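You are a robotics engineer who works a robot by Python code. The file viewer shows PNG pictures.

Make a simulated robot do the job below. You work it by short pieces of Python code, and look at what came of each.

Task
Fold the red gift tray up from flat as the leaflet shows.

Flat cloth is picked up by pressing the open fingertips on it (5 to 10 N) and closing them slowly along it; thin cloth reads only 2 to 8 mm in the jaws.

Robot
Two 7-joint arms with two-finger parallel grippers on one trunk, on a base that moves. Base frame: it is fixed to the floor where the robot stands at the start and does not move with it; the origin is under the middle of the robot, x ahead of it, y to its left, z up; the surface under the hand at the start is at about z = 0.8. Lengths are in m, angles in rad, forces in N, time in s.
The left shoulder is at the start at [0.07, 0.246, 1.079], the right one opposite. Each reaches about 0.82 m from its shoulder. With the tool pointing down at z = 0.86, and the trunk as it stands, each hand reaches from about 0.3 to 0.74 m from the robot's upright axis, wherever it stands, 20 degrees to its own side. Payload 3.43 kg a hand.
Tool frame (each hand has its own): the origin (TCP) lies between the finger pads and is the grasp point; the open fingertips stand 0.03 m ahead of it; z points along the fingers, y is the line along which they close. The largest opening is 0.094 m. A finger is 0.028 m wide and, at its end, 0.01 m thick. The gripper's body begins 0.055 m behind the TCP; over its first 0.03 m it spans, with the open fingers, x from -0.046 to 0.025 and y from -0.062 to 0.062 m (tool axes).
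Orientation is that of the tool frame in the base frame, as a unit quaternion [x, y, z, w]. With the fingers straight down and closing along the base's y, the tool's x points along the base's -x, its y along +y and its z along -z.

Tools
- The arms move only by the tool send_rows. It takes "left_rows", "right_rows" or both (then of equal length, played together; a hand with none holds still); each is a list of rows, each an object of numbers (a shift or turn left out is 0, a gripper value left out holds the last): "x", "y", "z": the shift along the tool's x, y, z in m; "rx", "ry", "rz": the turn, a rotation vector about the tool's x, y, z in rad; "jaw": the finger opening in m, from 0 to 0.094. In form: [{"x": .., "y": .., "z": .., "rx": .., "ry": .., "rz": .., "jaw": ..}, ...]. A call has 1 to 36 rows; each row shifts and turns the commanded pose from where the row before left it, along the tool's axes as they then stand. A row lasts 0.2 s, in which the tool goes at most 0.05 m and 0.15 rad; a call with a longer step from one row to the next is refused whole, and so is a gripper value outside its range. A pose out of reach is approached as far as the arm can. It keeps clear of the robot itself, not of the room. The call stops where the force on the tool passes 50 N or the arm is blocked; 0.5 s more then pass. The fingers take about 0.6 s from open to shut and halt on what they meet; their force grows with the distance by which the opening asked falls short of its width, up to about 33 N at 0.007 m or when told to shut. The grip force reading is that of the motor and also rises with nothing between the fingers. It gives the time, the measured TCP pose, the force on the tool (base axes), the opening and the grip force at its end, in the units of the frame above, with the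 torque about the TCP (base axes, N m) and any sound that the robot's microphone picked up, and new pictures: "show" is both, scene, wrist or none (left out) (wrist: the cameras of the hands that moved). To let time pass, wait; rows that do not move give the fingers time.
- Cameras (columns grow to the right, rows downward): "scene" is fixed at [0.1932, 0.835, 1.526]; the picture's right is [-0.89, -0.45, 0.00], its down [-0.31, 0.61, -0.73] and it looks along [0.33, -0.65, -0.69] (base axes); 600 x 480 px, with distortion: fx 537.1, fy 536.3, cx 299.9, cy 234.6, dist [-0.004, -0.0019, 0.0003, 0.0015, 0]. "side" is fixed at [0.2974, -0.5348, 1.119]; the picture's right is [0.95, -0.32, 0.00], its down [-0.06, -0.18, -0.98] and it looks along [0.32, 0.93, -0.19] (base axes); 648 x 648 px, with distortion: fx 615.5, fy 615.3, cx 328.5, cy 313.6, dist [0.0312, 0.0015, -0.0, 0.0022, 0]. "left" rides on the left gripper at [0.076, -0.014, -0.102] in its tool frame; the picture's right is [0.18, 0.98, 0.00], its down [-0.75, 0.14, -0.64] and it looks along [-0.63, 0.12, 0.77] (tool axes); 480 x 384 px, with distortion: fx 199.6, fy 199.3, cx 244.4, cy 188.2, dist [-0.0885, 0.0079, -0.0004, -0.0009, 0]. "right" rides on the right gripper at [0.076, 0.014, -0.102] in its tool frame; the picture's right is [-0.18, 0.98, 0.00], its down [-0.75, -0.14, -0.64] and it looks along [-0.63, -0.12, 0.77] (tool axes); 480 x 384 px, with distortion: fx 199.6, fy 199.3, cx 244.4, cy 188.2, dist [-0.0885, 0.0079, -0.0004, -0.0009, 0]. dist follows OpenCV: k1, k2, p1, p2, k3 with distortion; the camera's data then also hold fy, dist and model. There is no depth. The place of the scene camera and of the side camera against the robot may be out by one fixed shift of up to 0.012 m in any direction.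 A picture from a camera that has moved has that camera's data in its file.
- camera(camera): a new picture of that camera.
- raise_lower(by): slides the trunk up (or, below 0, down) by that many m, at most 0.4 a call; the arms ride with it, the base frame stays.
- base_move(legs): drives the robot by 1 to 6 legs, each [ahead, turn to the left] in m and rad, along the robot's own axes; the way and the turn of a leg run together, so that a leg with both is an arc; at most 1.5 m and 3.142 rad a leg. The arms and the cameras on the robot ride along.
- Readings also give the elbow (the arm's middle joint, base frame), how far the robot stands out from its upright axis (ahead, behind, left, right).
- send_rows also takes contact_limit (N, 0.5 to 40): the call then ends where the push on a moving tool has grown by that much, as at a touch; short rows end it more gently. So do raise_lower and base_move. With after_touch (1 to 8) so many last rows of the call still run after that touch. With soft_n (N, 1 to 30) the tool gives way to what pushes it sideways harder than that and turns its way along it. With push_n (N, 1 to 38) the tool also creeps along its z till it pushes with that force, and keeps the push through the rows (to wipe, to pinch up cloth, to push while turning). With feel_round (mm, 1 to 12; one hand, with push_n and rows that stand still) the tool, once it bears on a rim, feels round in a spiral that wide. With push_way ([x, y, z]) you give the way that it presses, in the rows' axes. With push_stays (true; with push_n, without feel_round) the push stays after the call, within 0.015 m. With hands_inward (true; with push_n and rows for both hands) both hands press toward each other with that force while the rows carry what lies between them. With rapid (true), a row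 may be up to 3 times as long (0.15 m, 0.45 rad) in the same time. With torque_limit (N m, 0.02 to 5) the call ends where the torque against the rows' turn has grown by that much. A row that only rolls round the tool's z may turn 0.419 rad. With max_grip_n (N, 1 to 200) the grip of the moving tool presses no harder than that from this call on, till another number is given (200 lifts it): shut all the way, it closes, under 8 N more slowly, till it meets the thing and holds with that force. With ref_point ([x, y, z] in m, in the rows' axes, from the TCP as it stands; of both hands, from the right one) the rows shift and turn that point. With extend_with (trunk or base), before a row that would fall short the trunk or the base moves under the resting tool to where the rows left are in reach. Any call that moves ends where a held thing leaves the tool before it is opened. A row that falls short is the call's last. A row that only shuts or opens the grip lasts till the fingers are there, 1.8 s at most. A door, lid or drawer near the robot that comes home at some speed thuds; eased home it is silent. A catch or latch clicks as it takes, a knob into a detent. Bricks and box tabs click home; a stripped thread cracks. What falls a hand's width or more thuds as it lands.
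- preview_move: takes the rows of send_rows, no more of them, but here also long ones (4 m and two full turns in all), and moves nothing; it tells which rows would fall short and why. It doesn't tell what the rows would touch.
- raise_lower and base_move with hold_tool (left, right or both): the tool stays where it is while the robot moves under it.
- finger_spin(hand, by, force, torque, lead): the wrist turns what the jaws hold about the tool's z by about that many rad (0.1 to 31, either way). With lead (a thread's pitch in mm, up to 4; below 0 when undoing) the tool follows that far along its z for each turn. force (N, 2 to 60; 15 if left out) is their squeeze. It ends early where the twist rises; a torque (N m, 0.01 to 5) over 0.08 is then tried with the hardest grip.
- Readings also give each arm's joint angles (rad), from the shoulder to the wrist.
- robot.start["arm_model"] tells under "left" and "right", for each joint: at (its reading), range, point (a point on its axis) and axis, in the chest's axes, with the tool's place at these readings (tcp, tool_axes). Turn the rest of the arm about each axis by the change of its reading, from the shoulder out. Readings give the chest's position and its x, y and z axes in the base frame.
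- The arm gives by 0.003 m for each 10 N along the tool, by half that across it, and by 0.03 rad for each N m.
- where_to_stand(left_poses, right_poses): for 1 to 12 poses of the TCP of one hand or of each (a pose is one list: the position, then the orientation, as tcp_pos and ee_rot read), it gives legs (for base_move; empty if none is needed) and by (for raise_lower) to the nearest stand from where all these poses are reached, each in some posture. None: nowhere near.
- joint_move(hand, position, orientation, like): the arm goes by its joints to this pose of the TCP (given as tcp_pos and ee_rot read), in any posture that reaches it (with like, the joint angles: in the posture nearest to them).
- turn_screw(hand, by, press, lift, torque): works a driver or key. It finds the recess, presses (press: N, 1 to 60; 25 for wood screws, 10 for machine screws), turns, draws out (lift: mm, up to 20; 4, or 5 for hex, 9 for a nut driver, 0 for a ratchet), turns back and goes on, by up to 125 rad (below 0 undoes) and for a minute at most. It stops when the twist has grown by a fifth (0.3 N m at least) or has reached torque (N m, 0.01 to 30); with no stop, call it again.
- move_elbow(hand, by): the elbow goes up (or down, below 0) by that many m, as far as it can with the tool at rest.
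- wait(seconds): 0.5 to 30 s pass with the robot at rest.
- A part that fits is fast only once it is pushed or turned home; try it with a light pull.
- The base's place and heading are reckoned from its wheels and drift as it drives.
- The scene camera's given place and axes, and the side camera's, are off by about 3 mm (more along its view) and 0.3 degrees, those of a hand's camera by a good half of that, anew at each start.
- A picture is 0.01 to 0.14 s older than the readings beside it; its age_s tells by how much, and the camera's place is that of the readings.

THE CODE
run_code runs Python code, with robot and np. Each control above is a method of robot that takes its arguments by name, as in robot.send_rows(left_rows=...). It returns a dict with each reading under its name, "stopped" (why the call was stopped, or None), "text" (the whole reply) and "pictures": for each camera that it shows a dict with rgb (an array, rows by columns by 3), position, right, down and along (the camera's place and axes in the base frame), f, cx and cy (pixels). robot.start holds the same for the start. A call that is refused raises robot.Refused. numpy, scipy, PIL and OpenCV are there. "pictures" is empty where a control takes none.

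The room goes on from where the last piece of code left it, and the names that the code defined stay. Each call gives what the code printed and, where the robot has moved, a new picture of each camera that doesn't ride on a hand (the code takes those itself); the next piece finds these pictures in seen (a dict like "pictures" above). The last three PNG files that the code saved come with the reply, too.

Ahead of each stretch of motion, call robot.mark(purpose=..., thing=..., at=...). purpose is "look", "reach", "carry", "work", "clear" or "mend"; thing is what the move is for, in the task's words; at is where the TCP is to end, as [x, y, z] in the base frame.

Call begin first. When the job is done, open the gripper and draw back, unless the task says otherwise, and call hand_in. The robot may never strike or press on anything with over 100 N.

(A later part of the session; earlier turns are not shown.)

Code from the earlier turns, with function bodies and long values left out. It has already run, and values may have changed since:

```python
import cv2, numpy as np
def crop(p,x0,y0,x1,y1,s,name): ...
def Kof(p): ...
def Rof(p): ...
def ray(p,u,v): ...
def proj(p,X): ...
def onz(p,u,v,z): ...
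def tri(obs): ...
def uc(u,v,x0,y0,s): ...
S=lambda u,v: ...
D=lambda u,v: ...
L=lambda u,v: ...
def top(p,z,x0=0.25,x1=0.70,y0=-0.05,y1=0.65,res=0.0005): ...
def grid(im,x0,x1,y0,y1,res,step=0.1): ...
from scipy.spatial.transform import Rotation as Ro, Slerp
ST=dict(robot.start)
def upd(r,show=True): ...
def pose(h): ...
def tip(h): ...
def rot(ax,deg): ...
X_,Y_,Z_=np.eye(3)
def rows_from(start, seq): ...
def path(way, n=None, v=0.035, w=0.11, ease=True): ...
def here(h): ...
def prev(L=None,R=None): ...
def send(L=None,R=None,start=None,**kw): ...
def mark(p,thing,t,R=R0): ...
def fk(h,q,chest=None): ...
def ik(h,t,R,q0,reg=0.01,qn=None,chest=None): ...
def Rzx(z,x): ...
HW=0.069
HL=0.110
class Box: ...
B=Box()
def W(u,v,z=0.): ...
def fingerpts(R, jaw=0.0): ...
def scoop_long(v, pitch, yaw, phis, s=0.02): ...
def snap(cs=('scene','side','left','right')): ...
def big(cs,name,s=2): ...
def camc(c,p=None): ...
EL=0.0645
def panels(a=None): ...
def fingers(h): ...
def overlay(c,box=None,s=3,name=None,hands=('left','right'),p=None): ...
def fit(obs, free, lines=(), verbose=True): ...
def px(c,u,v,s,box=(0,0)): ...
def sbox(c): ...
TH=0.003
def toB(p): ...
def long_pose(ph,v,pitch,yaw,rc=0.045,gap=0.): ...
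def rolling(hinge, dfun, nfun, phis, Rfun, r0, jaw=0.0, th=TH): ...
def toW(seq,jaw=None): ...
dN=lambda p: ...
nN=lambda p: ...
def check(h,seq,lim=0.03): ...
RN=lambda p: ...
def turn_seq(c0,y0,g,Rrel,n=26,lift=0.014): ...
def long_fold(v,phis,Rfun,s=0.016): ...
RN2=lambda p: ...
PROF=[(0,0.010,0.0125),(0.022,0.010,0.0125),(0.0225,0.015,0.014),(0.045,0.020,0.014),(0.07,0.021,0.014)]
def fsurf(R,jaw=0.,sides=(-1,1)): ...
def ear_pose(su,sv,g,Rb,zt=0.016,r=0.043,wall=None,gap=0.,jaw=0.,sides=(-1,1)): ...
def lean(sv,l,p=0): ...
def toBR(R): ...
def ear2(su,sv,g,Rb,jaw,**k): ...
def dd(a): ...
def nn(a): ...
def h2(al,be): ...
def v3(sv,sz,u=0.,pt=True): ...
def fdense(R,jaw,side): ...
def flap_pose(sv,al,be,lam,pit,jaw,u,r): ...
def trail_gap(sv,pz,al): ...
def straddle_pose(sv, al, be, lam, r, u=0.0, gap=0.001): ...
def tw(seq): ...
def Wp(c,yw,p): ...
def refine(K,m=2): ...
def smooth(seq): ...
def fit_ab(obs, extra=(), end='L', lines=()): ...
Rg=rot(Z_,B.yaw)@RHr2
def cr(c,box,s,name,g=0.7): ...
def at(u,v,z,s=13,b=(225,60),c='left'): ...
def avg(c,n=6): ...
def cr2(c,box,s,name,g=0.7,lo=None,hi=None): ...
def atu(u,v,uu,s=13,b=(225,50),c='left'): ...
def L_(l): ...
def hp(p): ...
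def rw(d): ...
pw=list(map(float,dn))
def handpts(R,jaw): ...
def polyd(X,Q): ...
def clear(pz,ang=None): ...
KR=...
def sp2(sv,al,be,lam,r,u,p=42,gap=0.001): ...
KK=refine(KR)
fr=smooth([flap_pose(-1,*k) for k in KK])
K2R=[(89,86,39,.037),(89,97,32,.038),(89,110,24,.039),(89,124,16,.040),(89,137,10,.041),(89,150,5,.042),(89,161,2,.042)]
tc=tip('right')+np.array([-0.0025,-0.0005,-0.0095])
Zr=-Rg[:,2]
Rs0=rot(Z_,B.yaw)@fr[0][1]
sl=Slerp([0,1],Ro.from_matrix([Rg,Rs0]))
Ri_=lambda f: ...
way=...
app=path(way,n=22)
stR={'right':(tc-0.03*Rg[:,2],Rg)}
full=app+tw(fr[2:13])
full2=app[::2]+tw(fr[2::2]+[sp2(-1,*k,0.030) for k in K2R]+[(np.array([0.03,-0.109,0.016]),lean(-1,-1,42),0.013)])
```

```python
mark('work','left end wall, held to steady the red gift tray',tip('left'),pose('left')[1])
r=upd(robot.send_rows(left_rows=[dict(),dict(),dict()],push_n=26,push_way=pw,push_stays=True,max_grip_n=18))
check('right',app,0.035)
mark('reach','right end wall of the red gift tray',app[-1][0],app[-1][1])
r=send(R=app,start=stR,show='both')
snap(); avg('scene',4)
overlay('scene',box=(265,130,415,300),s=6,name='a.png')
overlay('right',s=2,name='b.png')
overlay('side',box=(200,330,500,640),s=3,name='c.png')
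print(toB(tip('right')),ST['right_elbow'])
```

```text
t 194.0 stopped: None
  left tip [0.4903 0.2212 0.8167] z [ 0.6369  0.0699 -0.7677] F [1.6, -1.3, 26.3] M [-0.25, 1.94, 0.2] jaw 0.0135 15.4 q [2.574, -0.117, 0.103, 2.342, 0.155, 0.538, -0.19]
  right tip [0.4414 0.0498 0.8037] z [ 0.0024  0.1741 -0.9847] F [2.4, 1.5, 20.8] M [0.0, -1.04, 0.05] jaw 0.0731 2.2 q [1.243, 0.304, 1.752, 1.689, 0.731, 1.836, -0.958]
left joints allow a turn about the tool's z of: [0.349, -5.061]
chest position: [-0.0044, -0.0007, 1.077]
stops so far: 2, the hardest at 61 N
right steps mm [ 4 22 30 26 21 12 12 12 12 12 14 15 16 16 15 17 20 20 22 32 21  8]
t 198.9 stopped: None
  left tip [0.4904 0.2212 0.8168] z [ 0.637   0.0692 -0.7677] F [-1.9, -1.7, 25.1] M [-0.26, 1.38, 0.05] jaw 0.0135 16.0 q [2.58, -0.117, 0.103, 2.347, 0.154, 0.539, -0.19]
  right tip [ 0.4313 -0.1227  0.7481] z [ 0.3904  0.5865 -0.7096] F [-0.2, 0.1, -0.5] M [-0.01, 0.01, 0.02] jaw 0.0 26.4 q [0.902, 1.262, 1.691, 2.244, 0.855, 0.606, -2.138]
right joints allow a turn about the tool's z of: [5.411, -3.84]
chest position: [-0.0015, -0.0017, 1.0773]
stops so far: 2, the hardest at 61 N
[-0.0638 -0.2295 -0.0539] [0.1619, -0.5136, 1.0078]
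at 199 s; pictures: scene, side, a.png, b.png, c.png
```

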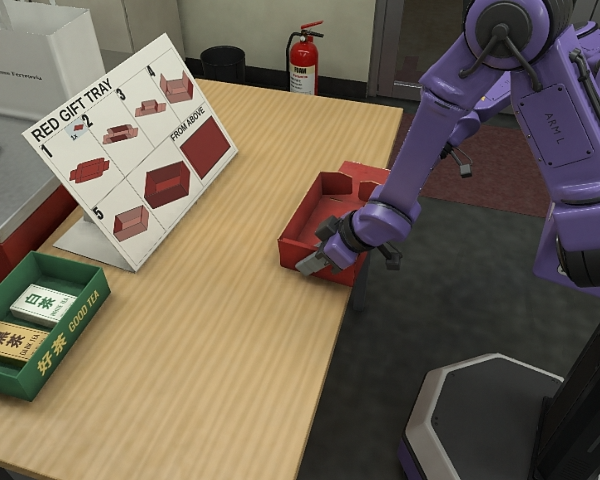

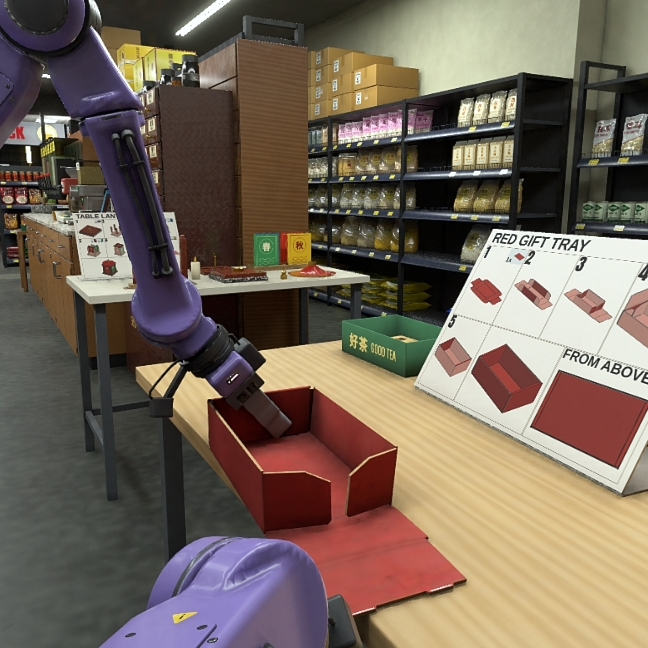

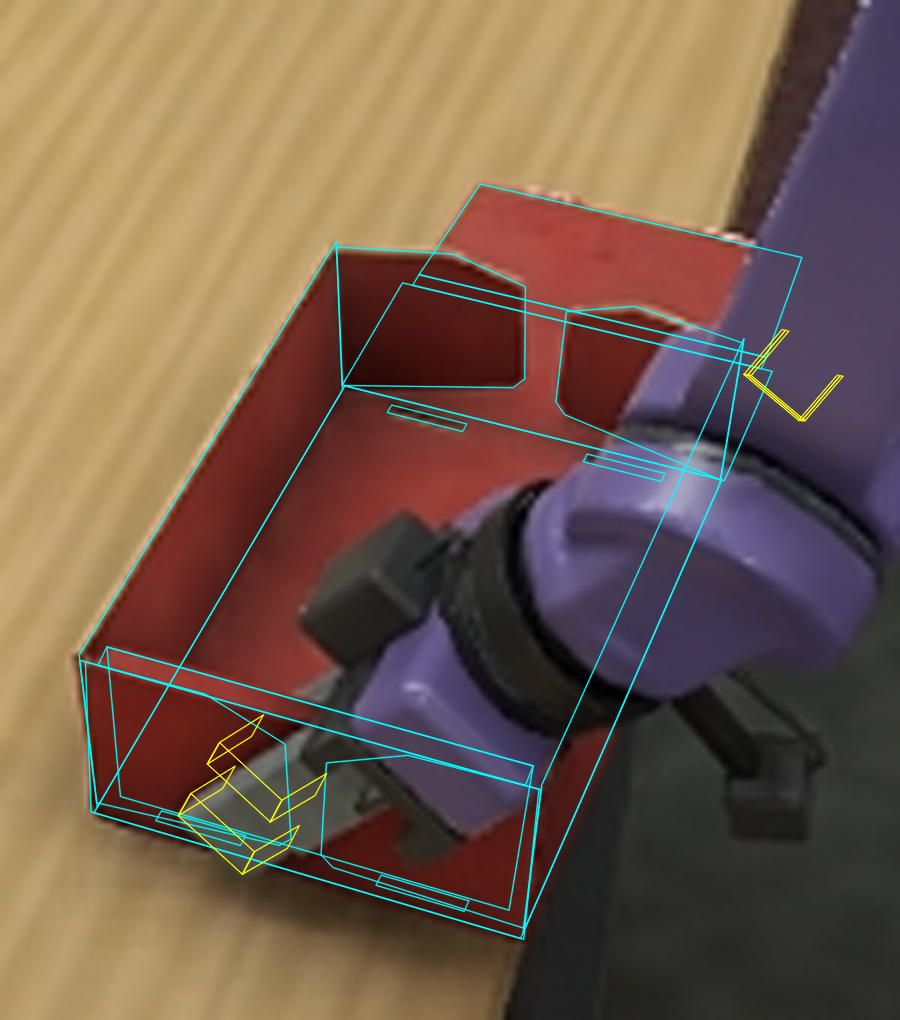

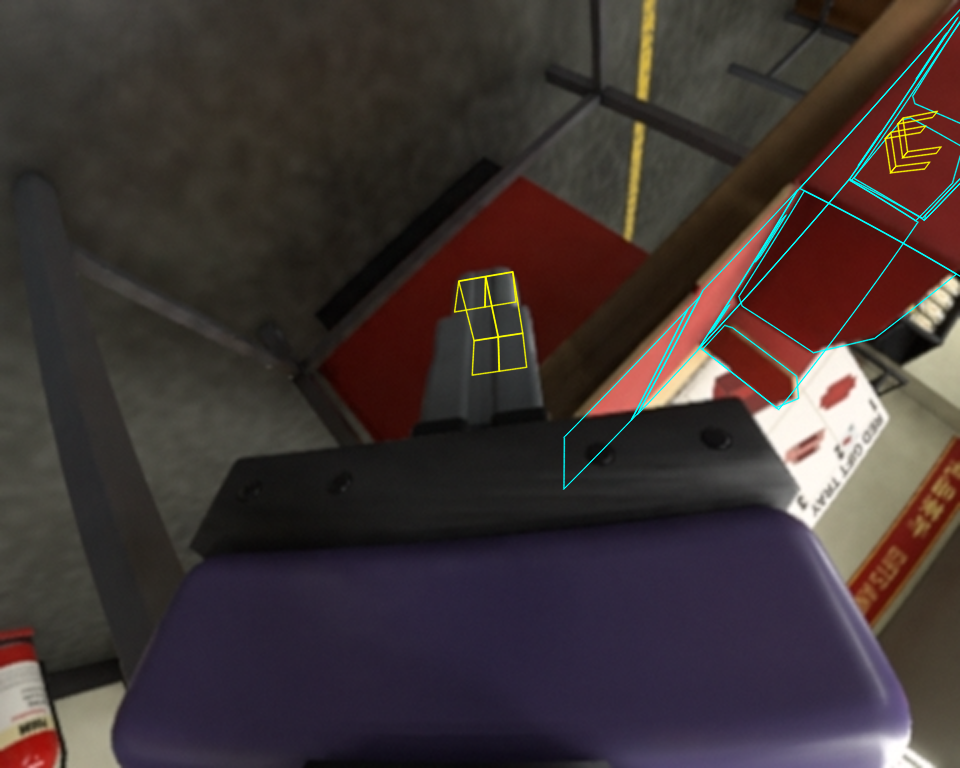

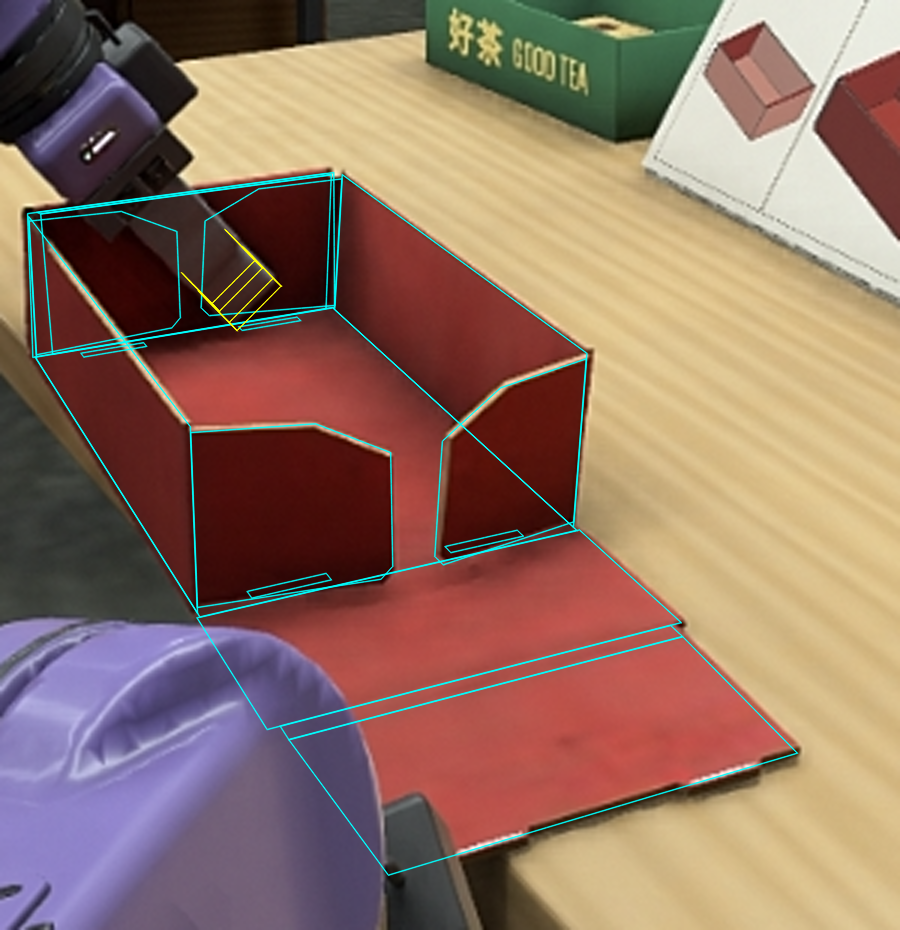

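```python
seq=tw(fr[2:11]); check('right',seq,0.022)
seq=[(a,b,(j if j>0.003 else None)) for a,b,j in seq]
mark('work','right end wall of the red gift tray',seq[-1][0],seq[-1][1])
r=send(R=seq,show='both')
snap(); avg('scene',4)
B.a.update(R=44,Rs=5,Ri=5)
overlay('scene',box=(265,130,415,300),s=6,name='a.png')
overlay('right',s=2,name='b.png')
overlay('side',box=(200,330,500,640),s=3,name='c.png')
print(toB(tip('right')),ST['right_elbow'])
```

```text
right steps mm [12 11 14 16 17 16 16 15 14]
t 201.2 stopped: None
  left tip [0.4898 0.2243 0.8171] z [ 0.6366  0.0714 -0.7679] F [-0.8, 7.1, 24.1] M [-0.57, 1.36, 0.37] jaw 0.0138 16.7 q [2.585, -0.115, 0.101, 2.349, 0.161, 0.536, -0.187]
  right tip [ 0.4649 -0.0954  0.8663] z [ 0.4094  0.65   -0.6402] F [-1.6, -2.4, -1.9] M [-0.07, 0.07, 0.11] jaw 0.011 0.1 q [1.117, 1.243, 1.817, 2.292, 1.114, 0.759, -2.183]
right joints allow a turn about the tool's z of: [5.411, -0.873]
chest position: [-0.002, -0.0007, 1.0744]
stops so far: 2, the hardest at 61 N
[-0.028  -0.2052  0.0643] [0.1816, -0.5086, 1.0273]
at 201 s; pictures: scene, side, a.png, b.png, c.png
```

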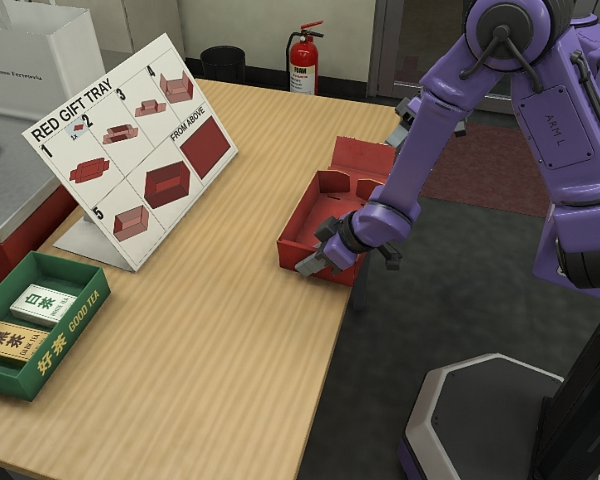

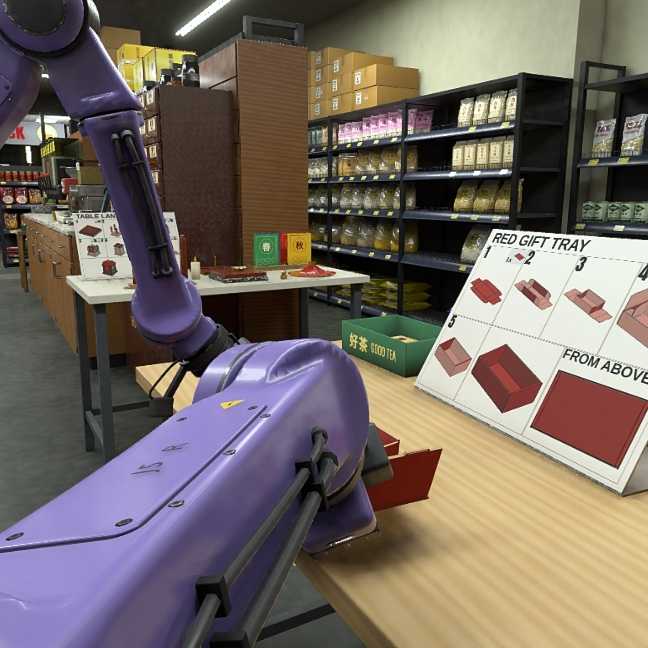

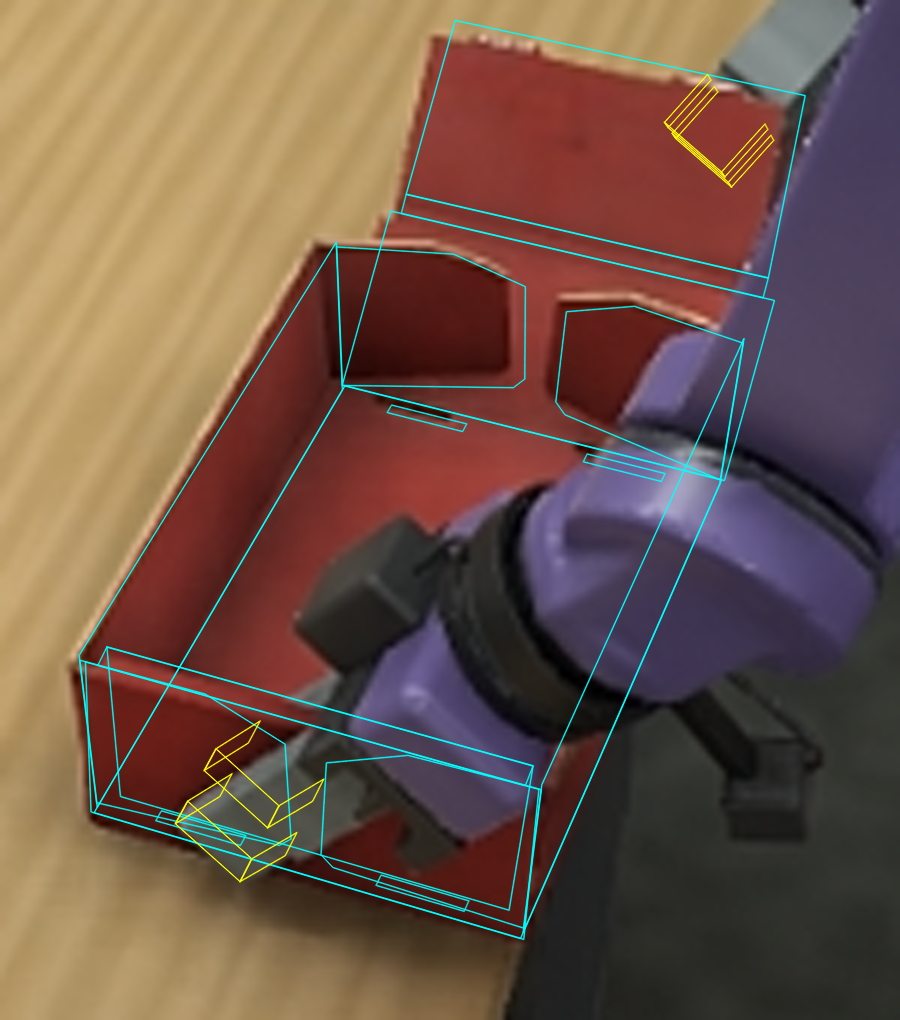

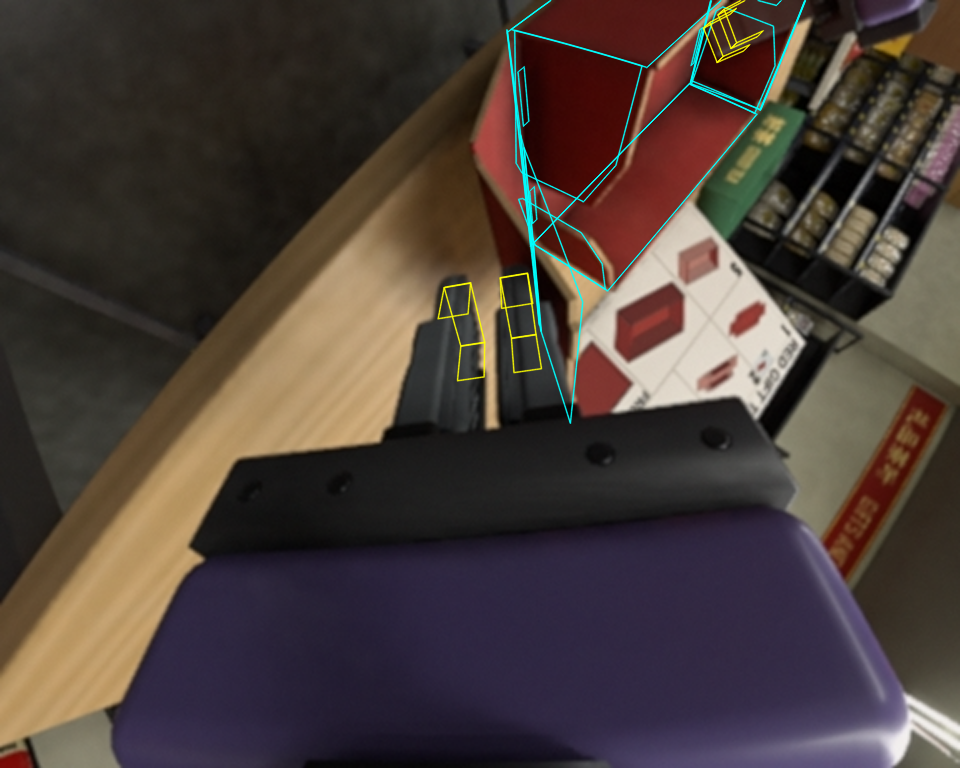

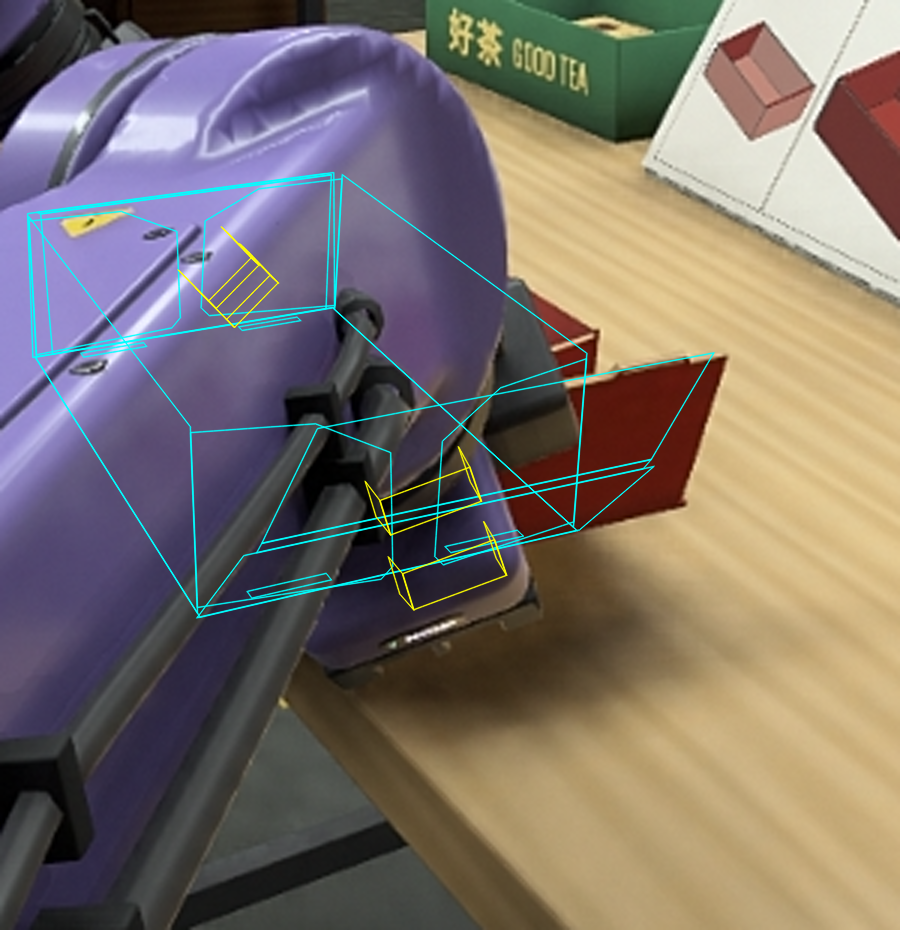

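```python
avg('right',8); avg('scene',8)
cr2('right',(220,0,350,190),6,'b.png',0.5)
cr2('scene',(305,125,405,220),10,'a.png',0.6)
avg('left',4); cr2('left',(0,100,480,300),2,'c.png',0.5)
```

```text
at 201 s; pictures: b.png, a.png, c.png
```

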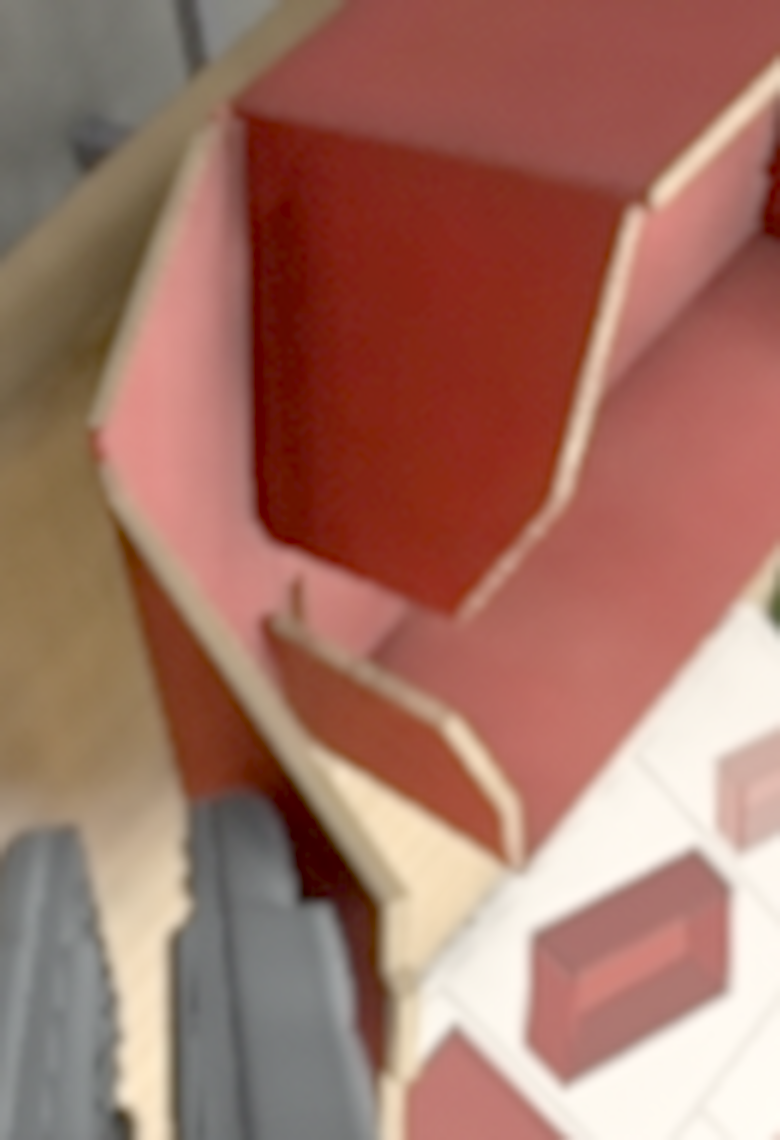

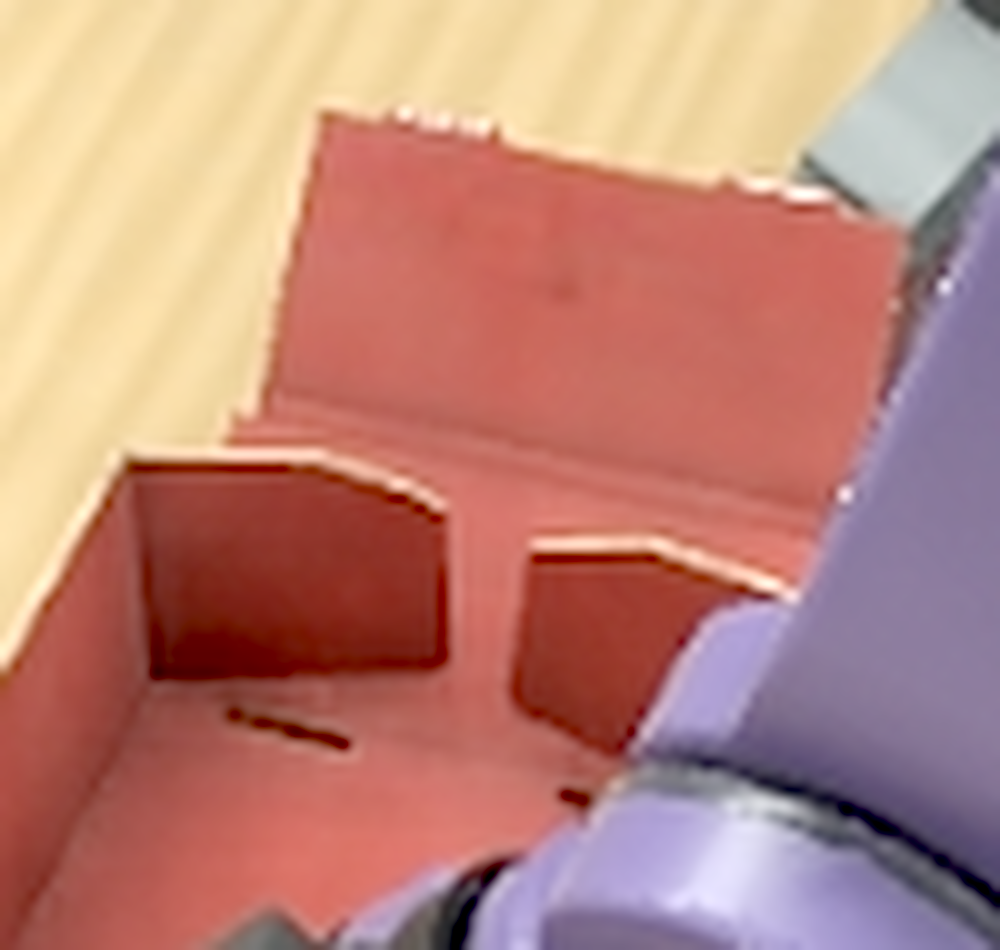

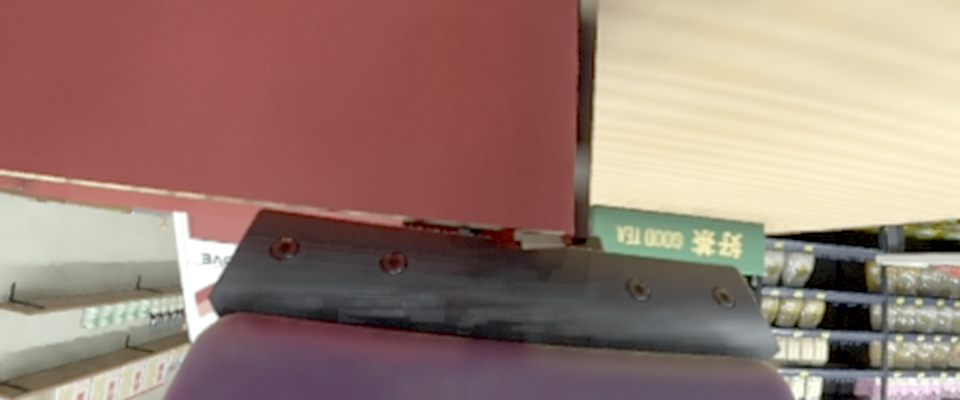

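```python
bs=(305,125); br=(220,0); bd=(200,330)
S=lambda u,v:px('scene',u,v,10,bs); Rr_=lambda u,v:px('right',u,v,6,br); D_=lambda u,v:px('side',u,v,3,bd)
obs=[('scene','F',3,*S(128,458)),('scene','F',0,*S(152,682)),('scene','R',2,*S(237,415)),('scene','Ri',2,*S(322,112)),('scene','Ri',3,*S(908,232)),('scene','slotR1','c',*S(290,730)),('scene','FR',4,*S(325,455)),('scene','FR',3,*S(446,508)),('scene','NR',4,*S(655,545)),('scene','NR',3,*S(532,550)),
('right','N',3,*Rr_(645,202)),('right','N',0,*Rr_(232,108)),('right','R',3,*Rr_(97,430)),('right','Ri',3,*Rr_(395,900)),('right','NR',4,*Rr_(562,497)),('right','NR',3,*Rr_(460,615)),('right','F',3,*Rr_(520,868)),('right','FR',4,*Rr_(450,718)),
('side','Ri',2,*D_(727,356)),('side','R',2,*D_(687,505)),('side','F',3,*D_(598,331))]
Bsave=(B.c.copy(),B.yaw)
fit_ab(obs,['x','y','z','yaw','N','F','NR','FR'],end='R')
overlay('right',box=(220,0,350,190),s=6,name='b.png')
print(toB(tip('right')))
```

```text
{'x': np.float64(477.7), 'y': np.float64(113.4), 'z': np.float64(803.8), 'yaw': np.float64(6.0), 'N': np.float64(84.8), 'F': np.float64(88.6), 'NR': np.float64(80.0), 'FR': np.float64(74.7), 'R': np.float64(28.5), 'Rs': np.float64(19.2)} rms mm 2.57
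[-0.0345 -0.2063  0.0625]
at 201 s; pictures: b.png
```

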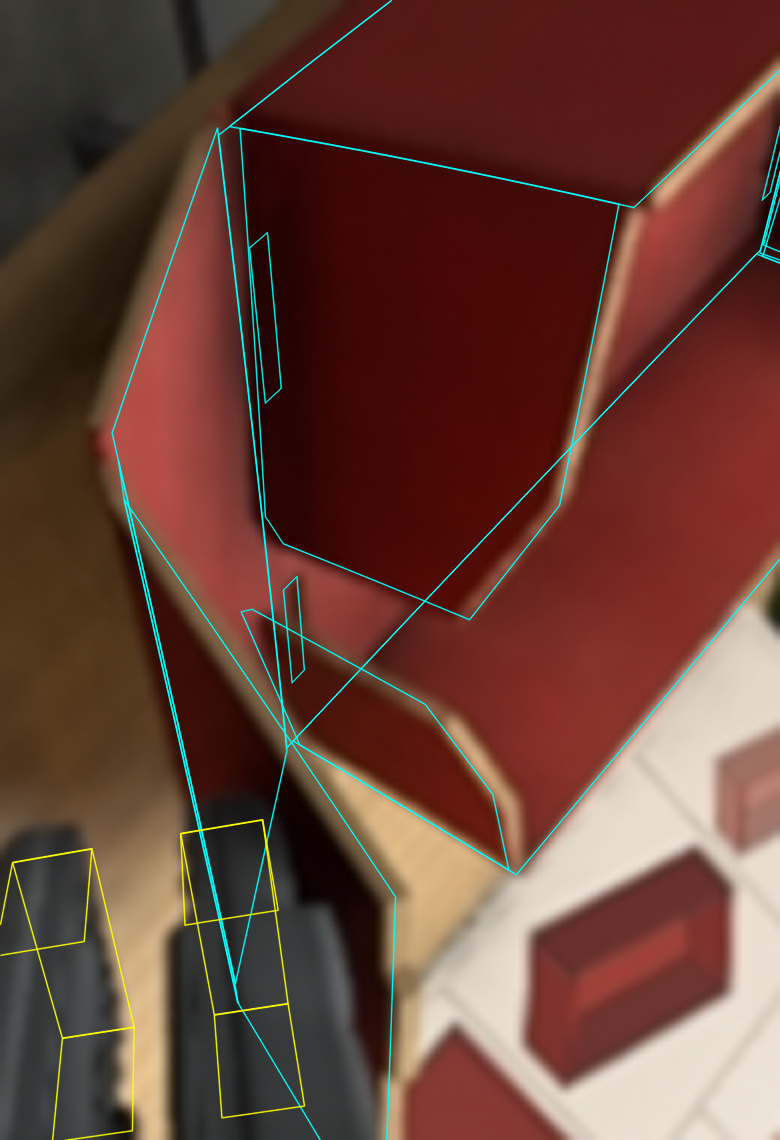

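```python
B.c[:]=[0.4755,0.1125,0.802]; B.yaw=5.5; B.a.update(N=88,F=86,NR=80,FR=75)
t0=toB(tip('right')); Rb=toBR(pose('right')[1]); print(t0)
Re=lean(-1,36,26)
way=[(t0,Rb,0.011),(np.array([-0.034,-0.232,0.048]),lean(-1,42,27),0.006),(np.array([-0.034,-0.258,0.032]),lean(-1,40,26),0.0),(np.array([-0.028,-0.274,0.045]),lean(-1,38,26),0.0),(np.array([-0.012,-0.255,0.072]),Re,0.0),(np.array([0.008,-0.20,0.066]),Re,0.0),(np.array([0.022,-0.150,0.044]),Re,0.0)]
seqb=path(way,n=14)
seq=tw(seqb); seq=[(a,b,0.0 if i==2 else None) for i,(a,b,j) in enumerate(seq)]
for p in tw(seqb): print(np.round(toB(p[0]),3),clear(p,dict(R=3,Rs=8,Ri=8)))
check('right',seq,0.03)
mark('mend','far right ear of the red gift tray',seq[-1][0],seq[-1][1])
r=send(R=seq[:5],show='both')
snap()
B.a.update(R=3,Rs=5,Ri=5)
overlay('scene',box=(265,130,415,300),s=6,name='a.png')
overlay('right',s=2,name='b.png')
```

```text
[-0.0305 -0.2059  0.0643]
[-0.031 -0.21   0.062] {'f-': 'Ri:29', 'f+': 'Ri:47', 'body': 'Ri:74', 'cam': 'Ri:113'}
[-0.033 -0.222  0.054] {'f-': 'Ri:19', 'f+': 'Ri:35', 'body': 'Ri:78', 'cam': 'Ri:115'}
[-0.034 -0.239  0.043] {'f-': 'Ri:5', 'f+': 'Ri:17', 'body': 'Ri:82', 'cam': 'Ri:118'}
[-0.034 -0.256  0.032] {'f-': 'Ri:9', 'f+': 'Ri:9', 'body': 'table:75', 'cam': 'Ri:121'}
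[-0.03  -0.273  0.042] {'f-': 'Ri:29', 'f+': 'Ri:26', 'body': 'table:85', 'cam': 'Ri:133'}
[-0.022 -0.269  0.058] {'f-': 'Ri:37', 'f+': 'Ri:37', 'body': 'table:99', 'cam': 'Ri:138'}
[-0.013 -0.256  0.072] {'f-': 'Ri:40', 'f+': 'Ri:43', 'body': 'table:109', 'cam': 'Ri:137'}
[-0.006 -0.241  0.071] {'f-': 'Ri:36', 'f+': 'Ri:42', 'body': 'Ri:102', 'cam': 'Ri:125'}
[ 0.001 -0.222  0.069] {'f-': 'Ri:37', 'f+': 'Ri:46', 'body': 'Ri:89', 'cam': 'Ri:111'}
[ 0.007 -0.202  0.066] {'f-': 'Ri:41', 'f+': 'Ri:49', 'body': 'Ri:76', 'cam': 'Ri:99'}
[ 0.013 -0.184  0.062] {'f-': 'Ri:42', 'f+': 'FR:49', 'body': 'Ri:64', 'cam': 'Ri:88'}
[ 0.018 -0.167  0.054] {'f-': 'FR:37', 'f+': 'FR:30', 'body': 'Ri:53', 'cam': 'Ri:78'}
[ 0.021 -0.154  0.047] {'f-': 'FR:24', 'f+': 'FR:16', 'body': 'Ri:47', 'cam': 'Ri:72'}
[ 0.022 -0.15   0.044] {'f-': 'FR:20', 'f+': 'FR:12', 'body': 'Ri:45', 'cam': 'Ri:71'}
right steps mm [ 5 15 20 20 20 19 21 17 21 21 19 20 15  5]
t 202.8 stopped: None
  left tip [0.4899 0.2219 0.8157] z [ 0.6355  0.0723 -0.7687] F [1.0, 1.7, 27.0] M [-0.34, 1.58, 0.1] jaw 0.0135 16.1 q [2.585, -0.124, 0.105, 2.347, 0.162, 0.534, -0.192]
  right tip [ 0.4724 -0.1609  0.8448] z [ 0.3807  0.6025 -0.7015] F [-0.4, 0.1, -1.0] M [0.02, -0.01, 0.03] jaw 0.0 23.9 q [1.133, 1.367, 1.78, 2.22, 1.344, 0.778, -2.52]
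right joints allow a turn about the tool's z of: [5.585, -0.524]
chest position: [-0.0032, -0.0015, 1.075]
stops so far: 2, the hardest at 61 N
at 203 s; pictures: scene, side, a.png, b.png
```

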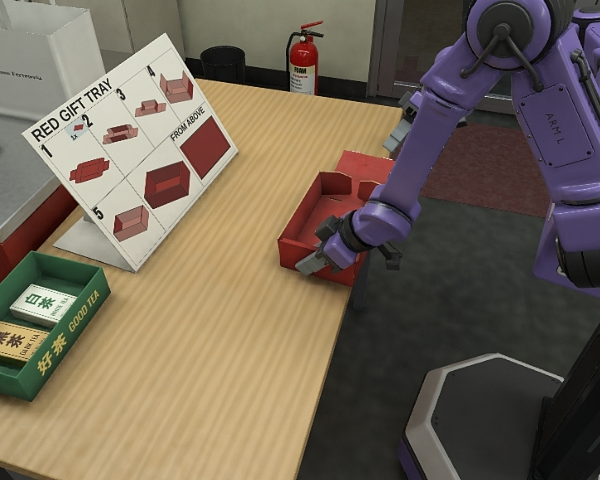

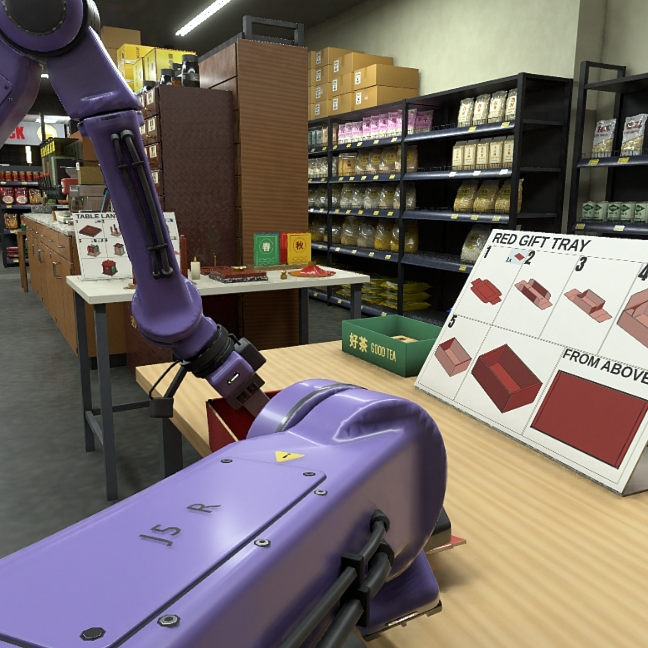

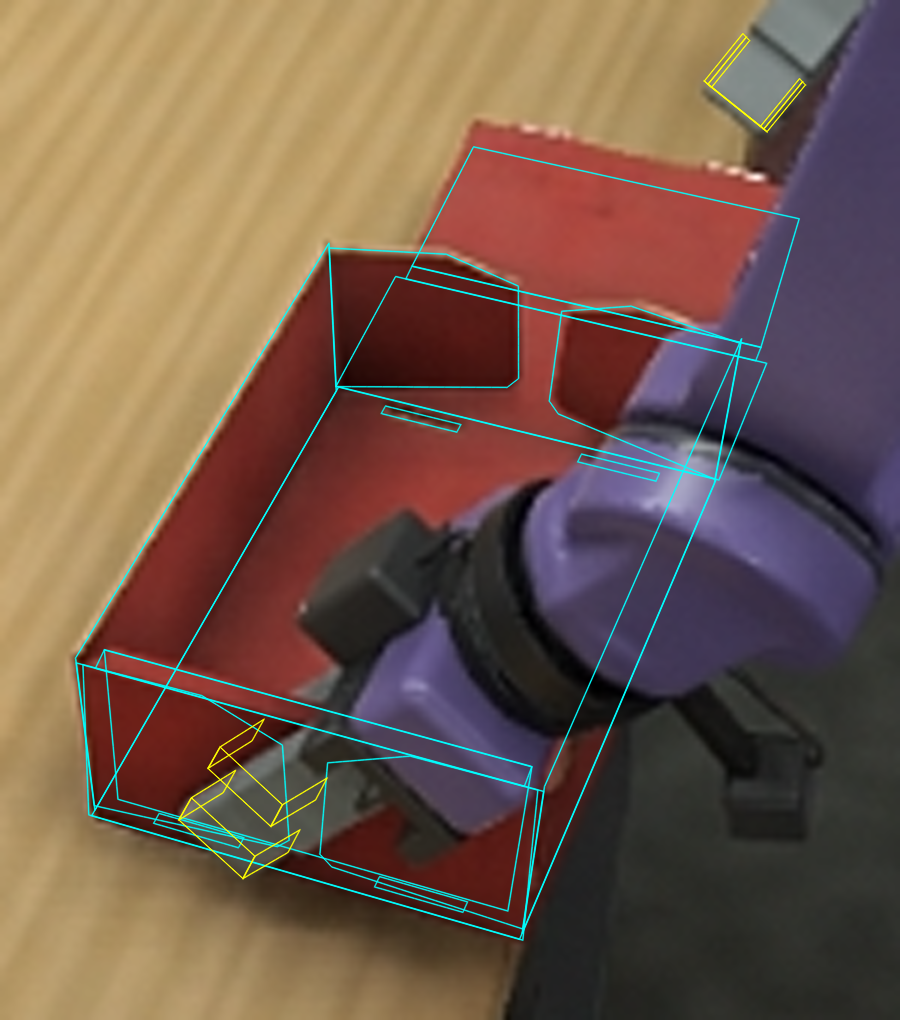

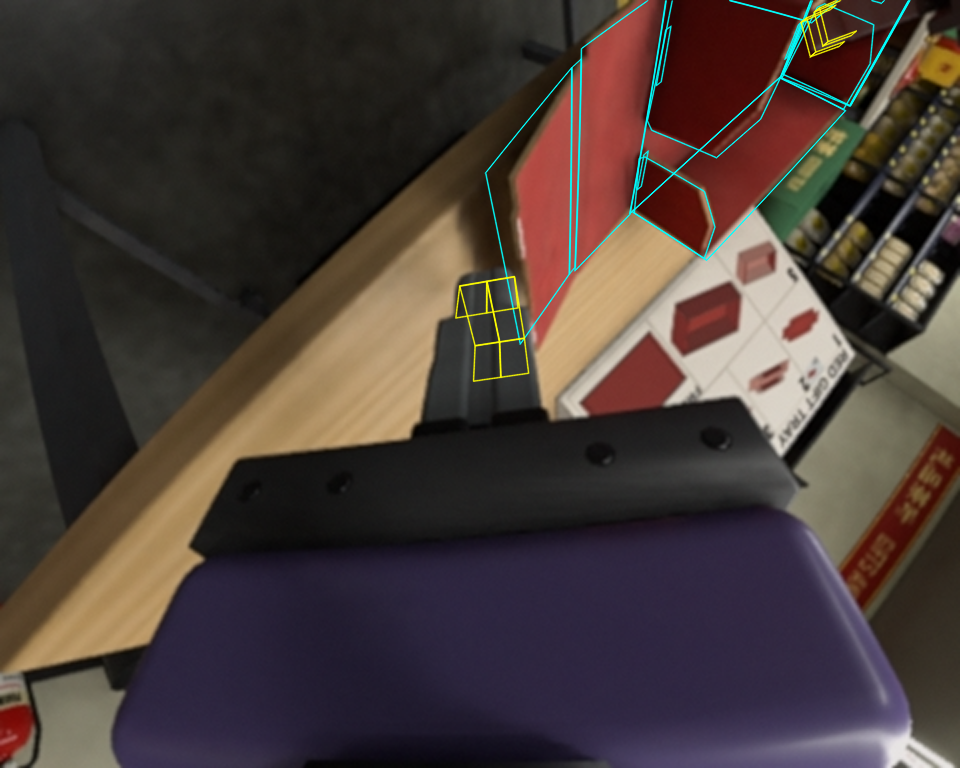

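```python
B.a.update(R=3,Rs=10,Ri=10,N=86)
def ear_pose(g,rho=0.040,z=0.042,Rb=Re):
    f=np.radians(B.a['F']); n=np.array([-np.sin(f),0,np.cos(f)]); d=np.array([np.cos(f),0,np.sin(f)]); o=np.array([HW,-HL,0])
    g=np.radians(g); w=-Y_*np.cos(g)+n*np.sin(g); m=Y_*np.sin(g)+n*np.cos(g)     # m: way the ear moves
    X,tag=handpts(Rb,0.0); X=X[abs(tag)==1]; X=X[X[:,2]+z<0.060]
    tipc=X[np.linalg.norm(X,axis=1)<0.018]; k=np.argmax(tipc@m); c=tipc[k]
    if np.degrees(g)<105: c=tipc[tipc@m>(tipc@m).max()-0.004].mean(0)
    p=o+w*rho+d*z-c; p[2]=z
    Q=X+p-o; ok=(Q@w>0)&(Q@w<EL)
    return p-m*(np.max(Q[ok]@m)+TH),Rb,None
gs=[72,80,88,96,104,112,120,127,133,138,142,146,150]
ep=smooth([ear_pose(g) for g in gs])
for g,p in zip(gs,ep): print(g,np.round(p[0],4),clear(tw([(p[0],p[1],0.0)])[0],dict(FR=max(g,75))))
```

```text
72 [ 0.0483 -0.1358  0.0419] {'f-': 'FR:13', 'f+': 'FR:5', 'body': 'Ri:41', 'cam': 'N:63'}
80 [ 0.0454 -0.1308  0.0419] {'f-': 'FR:11', 'f+': 'FR:3', 'body': 'Ri:42', 'cam': 'N:61'}
88 [ 0.0417 -0.1256  0.042 ] {'f-': 'FR:11', 'f+': 'FR:3', 'body': 'Ri:44', 'cam': 'N:60'}
96 [ 0.0382 -0.1193  0.042 ] {'f-': 'FR:11', 'f+': 'FR:3', 'body': 'Ri:47', 'cam': 'N:58'}
104 [ 0.0321 -0.1115  0.0421] {'f-': 'FR:11', 'f+': 'FR:3', 'body': 'NR:47', 'cam': 'N:57'}
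112 [ 0.0258 -0.1035  0.0421] {'f-': 'FR:10', 'f+': 'FR:3', 'body': 'NR:42', 'cam': 'N:55'}
120 [ 0.0249 -0.0975  0.0421] {'f-': 'NR:8', 'f+': 'FR:3', 'body': 'NR:38', 'cam': 'N:53'}
127 [ 0.0272 -0.0931  0.0421] {'f-': 'NR:8', 'f+': 'FR:3', 'body': 'NR:36', 'cam': 'N:49'}
133 [ 0.0297 -0.0897  0.0421] {'f-': 'FR:9', 'f+': 'FR:3', 'body': 'NR:34', 'cam': 'N:46'}
138 [ 0.032  -0.087   0.0421] {'f-': 'FR:8', 'f+': 'FR:3', 'body': 'NR:33', 'cam': 'N:44'}
142 [ 0.0342 -0.0849  0.0421] {'f-': 'FR:8', 'f+': 'FR:3', 'body': 'NR:33', 'cam': 'N:42'}
146 [ 0.0364 -0.0831  0.0421] {'f-': 'FR:7', 'f+': 'FR:3', 'body': 'NR:32', 'cam': 'N:40'}
150 [ 0.0386 -0.0815  0.0421] {'f-': 'FR:7', 'f+': 'FR:3', 'body': 'NR:32', 'cam': 'N:38'}
at 203 s; pictures: none, as the robot has not moved
```

```python
t0=toB(tip('right')); Rb=toBR(pose('right')[1])
way=[(t0,Rb,0.0),(np.array([-0.012,-0.255,0.070]),Re,0.0),(np.array([0.012,-0.20,0.064]),Re,0.0),(np.array([0.031,-0.148,0.044]),Re,0.0),(np.array([0.031,-0.125,0.042]),Re,0.0),(np.array([0.028,-0.108,0.042]),Re,0.0),(np.array([0.027,-0.096,0.042]),Re,0.0)]
seq=[(a,b,None) for a,b,j in tw(path(way,n=12))]; check('right',seq,0.03)
mark('mend','far right ear of the red gift tray',W(0.036,-0.083,0.042),seq[-1][1])
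r=send(R=seq)
seq=tw([(np.array([u,v,0.042]),Re,None) for u,v in [(0.0280,-0.0920),(0.0300,-0.0890),(0.0320,-0.0870),(0.0342,-0.0849),(0.0364,-0.0831),(0.0386,-0.0815)]])
r=send(R=seq,contact_limit=4,show='both')
snap(); avg('scene',4)
B.a['FR']=145
overlay('scene',box=(305,125,405,220),s=10,name='a.png')
overlay('right',s=2,name='b.png')
print(toB(tip('right')))
```

```text
right steps mm [ 6 18 17 20 23 21 22 21 20 21 16  5]
t 205.5 stopped: None
  left tip [0.4899 0.2217 0.8157] z [ 0.6351  0.0703 -0.7692] F [0.3, -0.3, 24.7] M [-0.32, 1.01, 0.0] jaw 0.0135 16.2 q [2.59, -0.122, 0.105, 2.349, 0.162, 0.529, -0.192]
  right tip [0.5116 0.0175 0.8428] z [ 0.39    0.5684 -0.7244] F [0.3, -1.4, -0.6] M [-0.01, 0.0, 0.0] jaw 0.0 24.4 q [1.22, 0.717, 1.731, 1.991, 0.778, 1.038, -2.03]
right joints allow a turn about the tool's z of: [5.76, -4.538]
chest position: [-0.0028, -0.0001, 1.0745]
stops so far: 2, the hardest at 61 N
t 207.3 stopped: None
  left tip [0.4898 0.2217 0.8157] z [ 0.6351  0.0703 -0.7692] F [-0.2, 0.2, 24.5] M [-0.34, 1.63, 0.09] jaw 0.0135 15.8 q [2.59, -0.122, 0.105, 2.349, 0.162, 0.531, -0.192]
  right tip [0.5211 0.0348 0.8447] z [ 0.3894  0.5688 -0.7244] F [-0.6, -1.3, -0.6] M [-0.02, 0.03, -0.03] jaw 0.0 24.4 q [1.239, 0.644, 1.721, 1.925, 0.778, 1.042, -2.026]
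right joints allow a turn about the tool's z of: [5.76, -4.538]
chest position: [-0.0028, -0.0001, 1.0745]
stops so far: 2, the hardest at 61 N
[ 0.0379 -0.0817  0.0427]
at 207 s; pictures: scene, side, a.png, b.png
```

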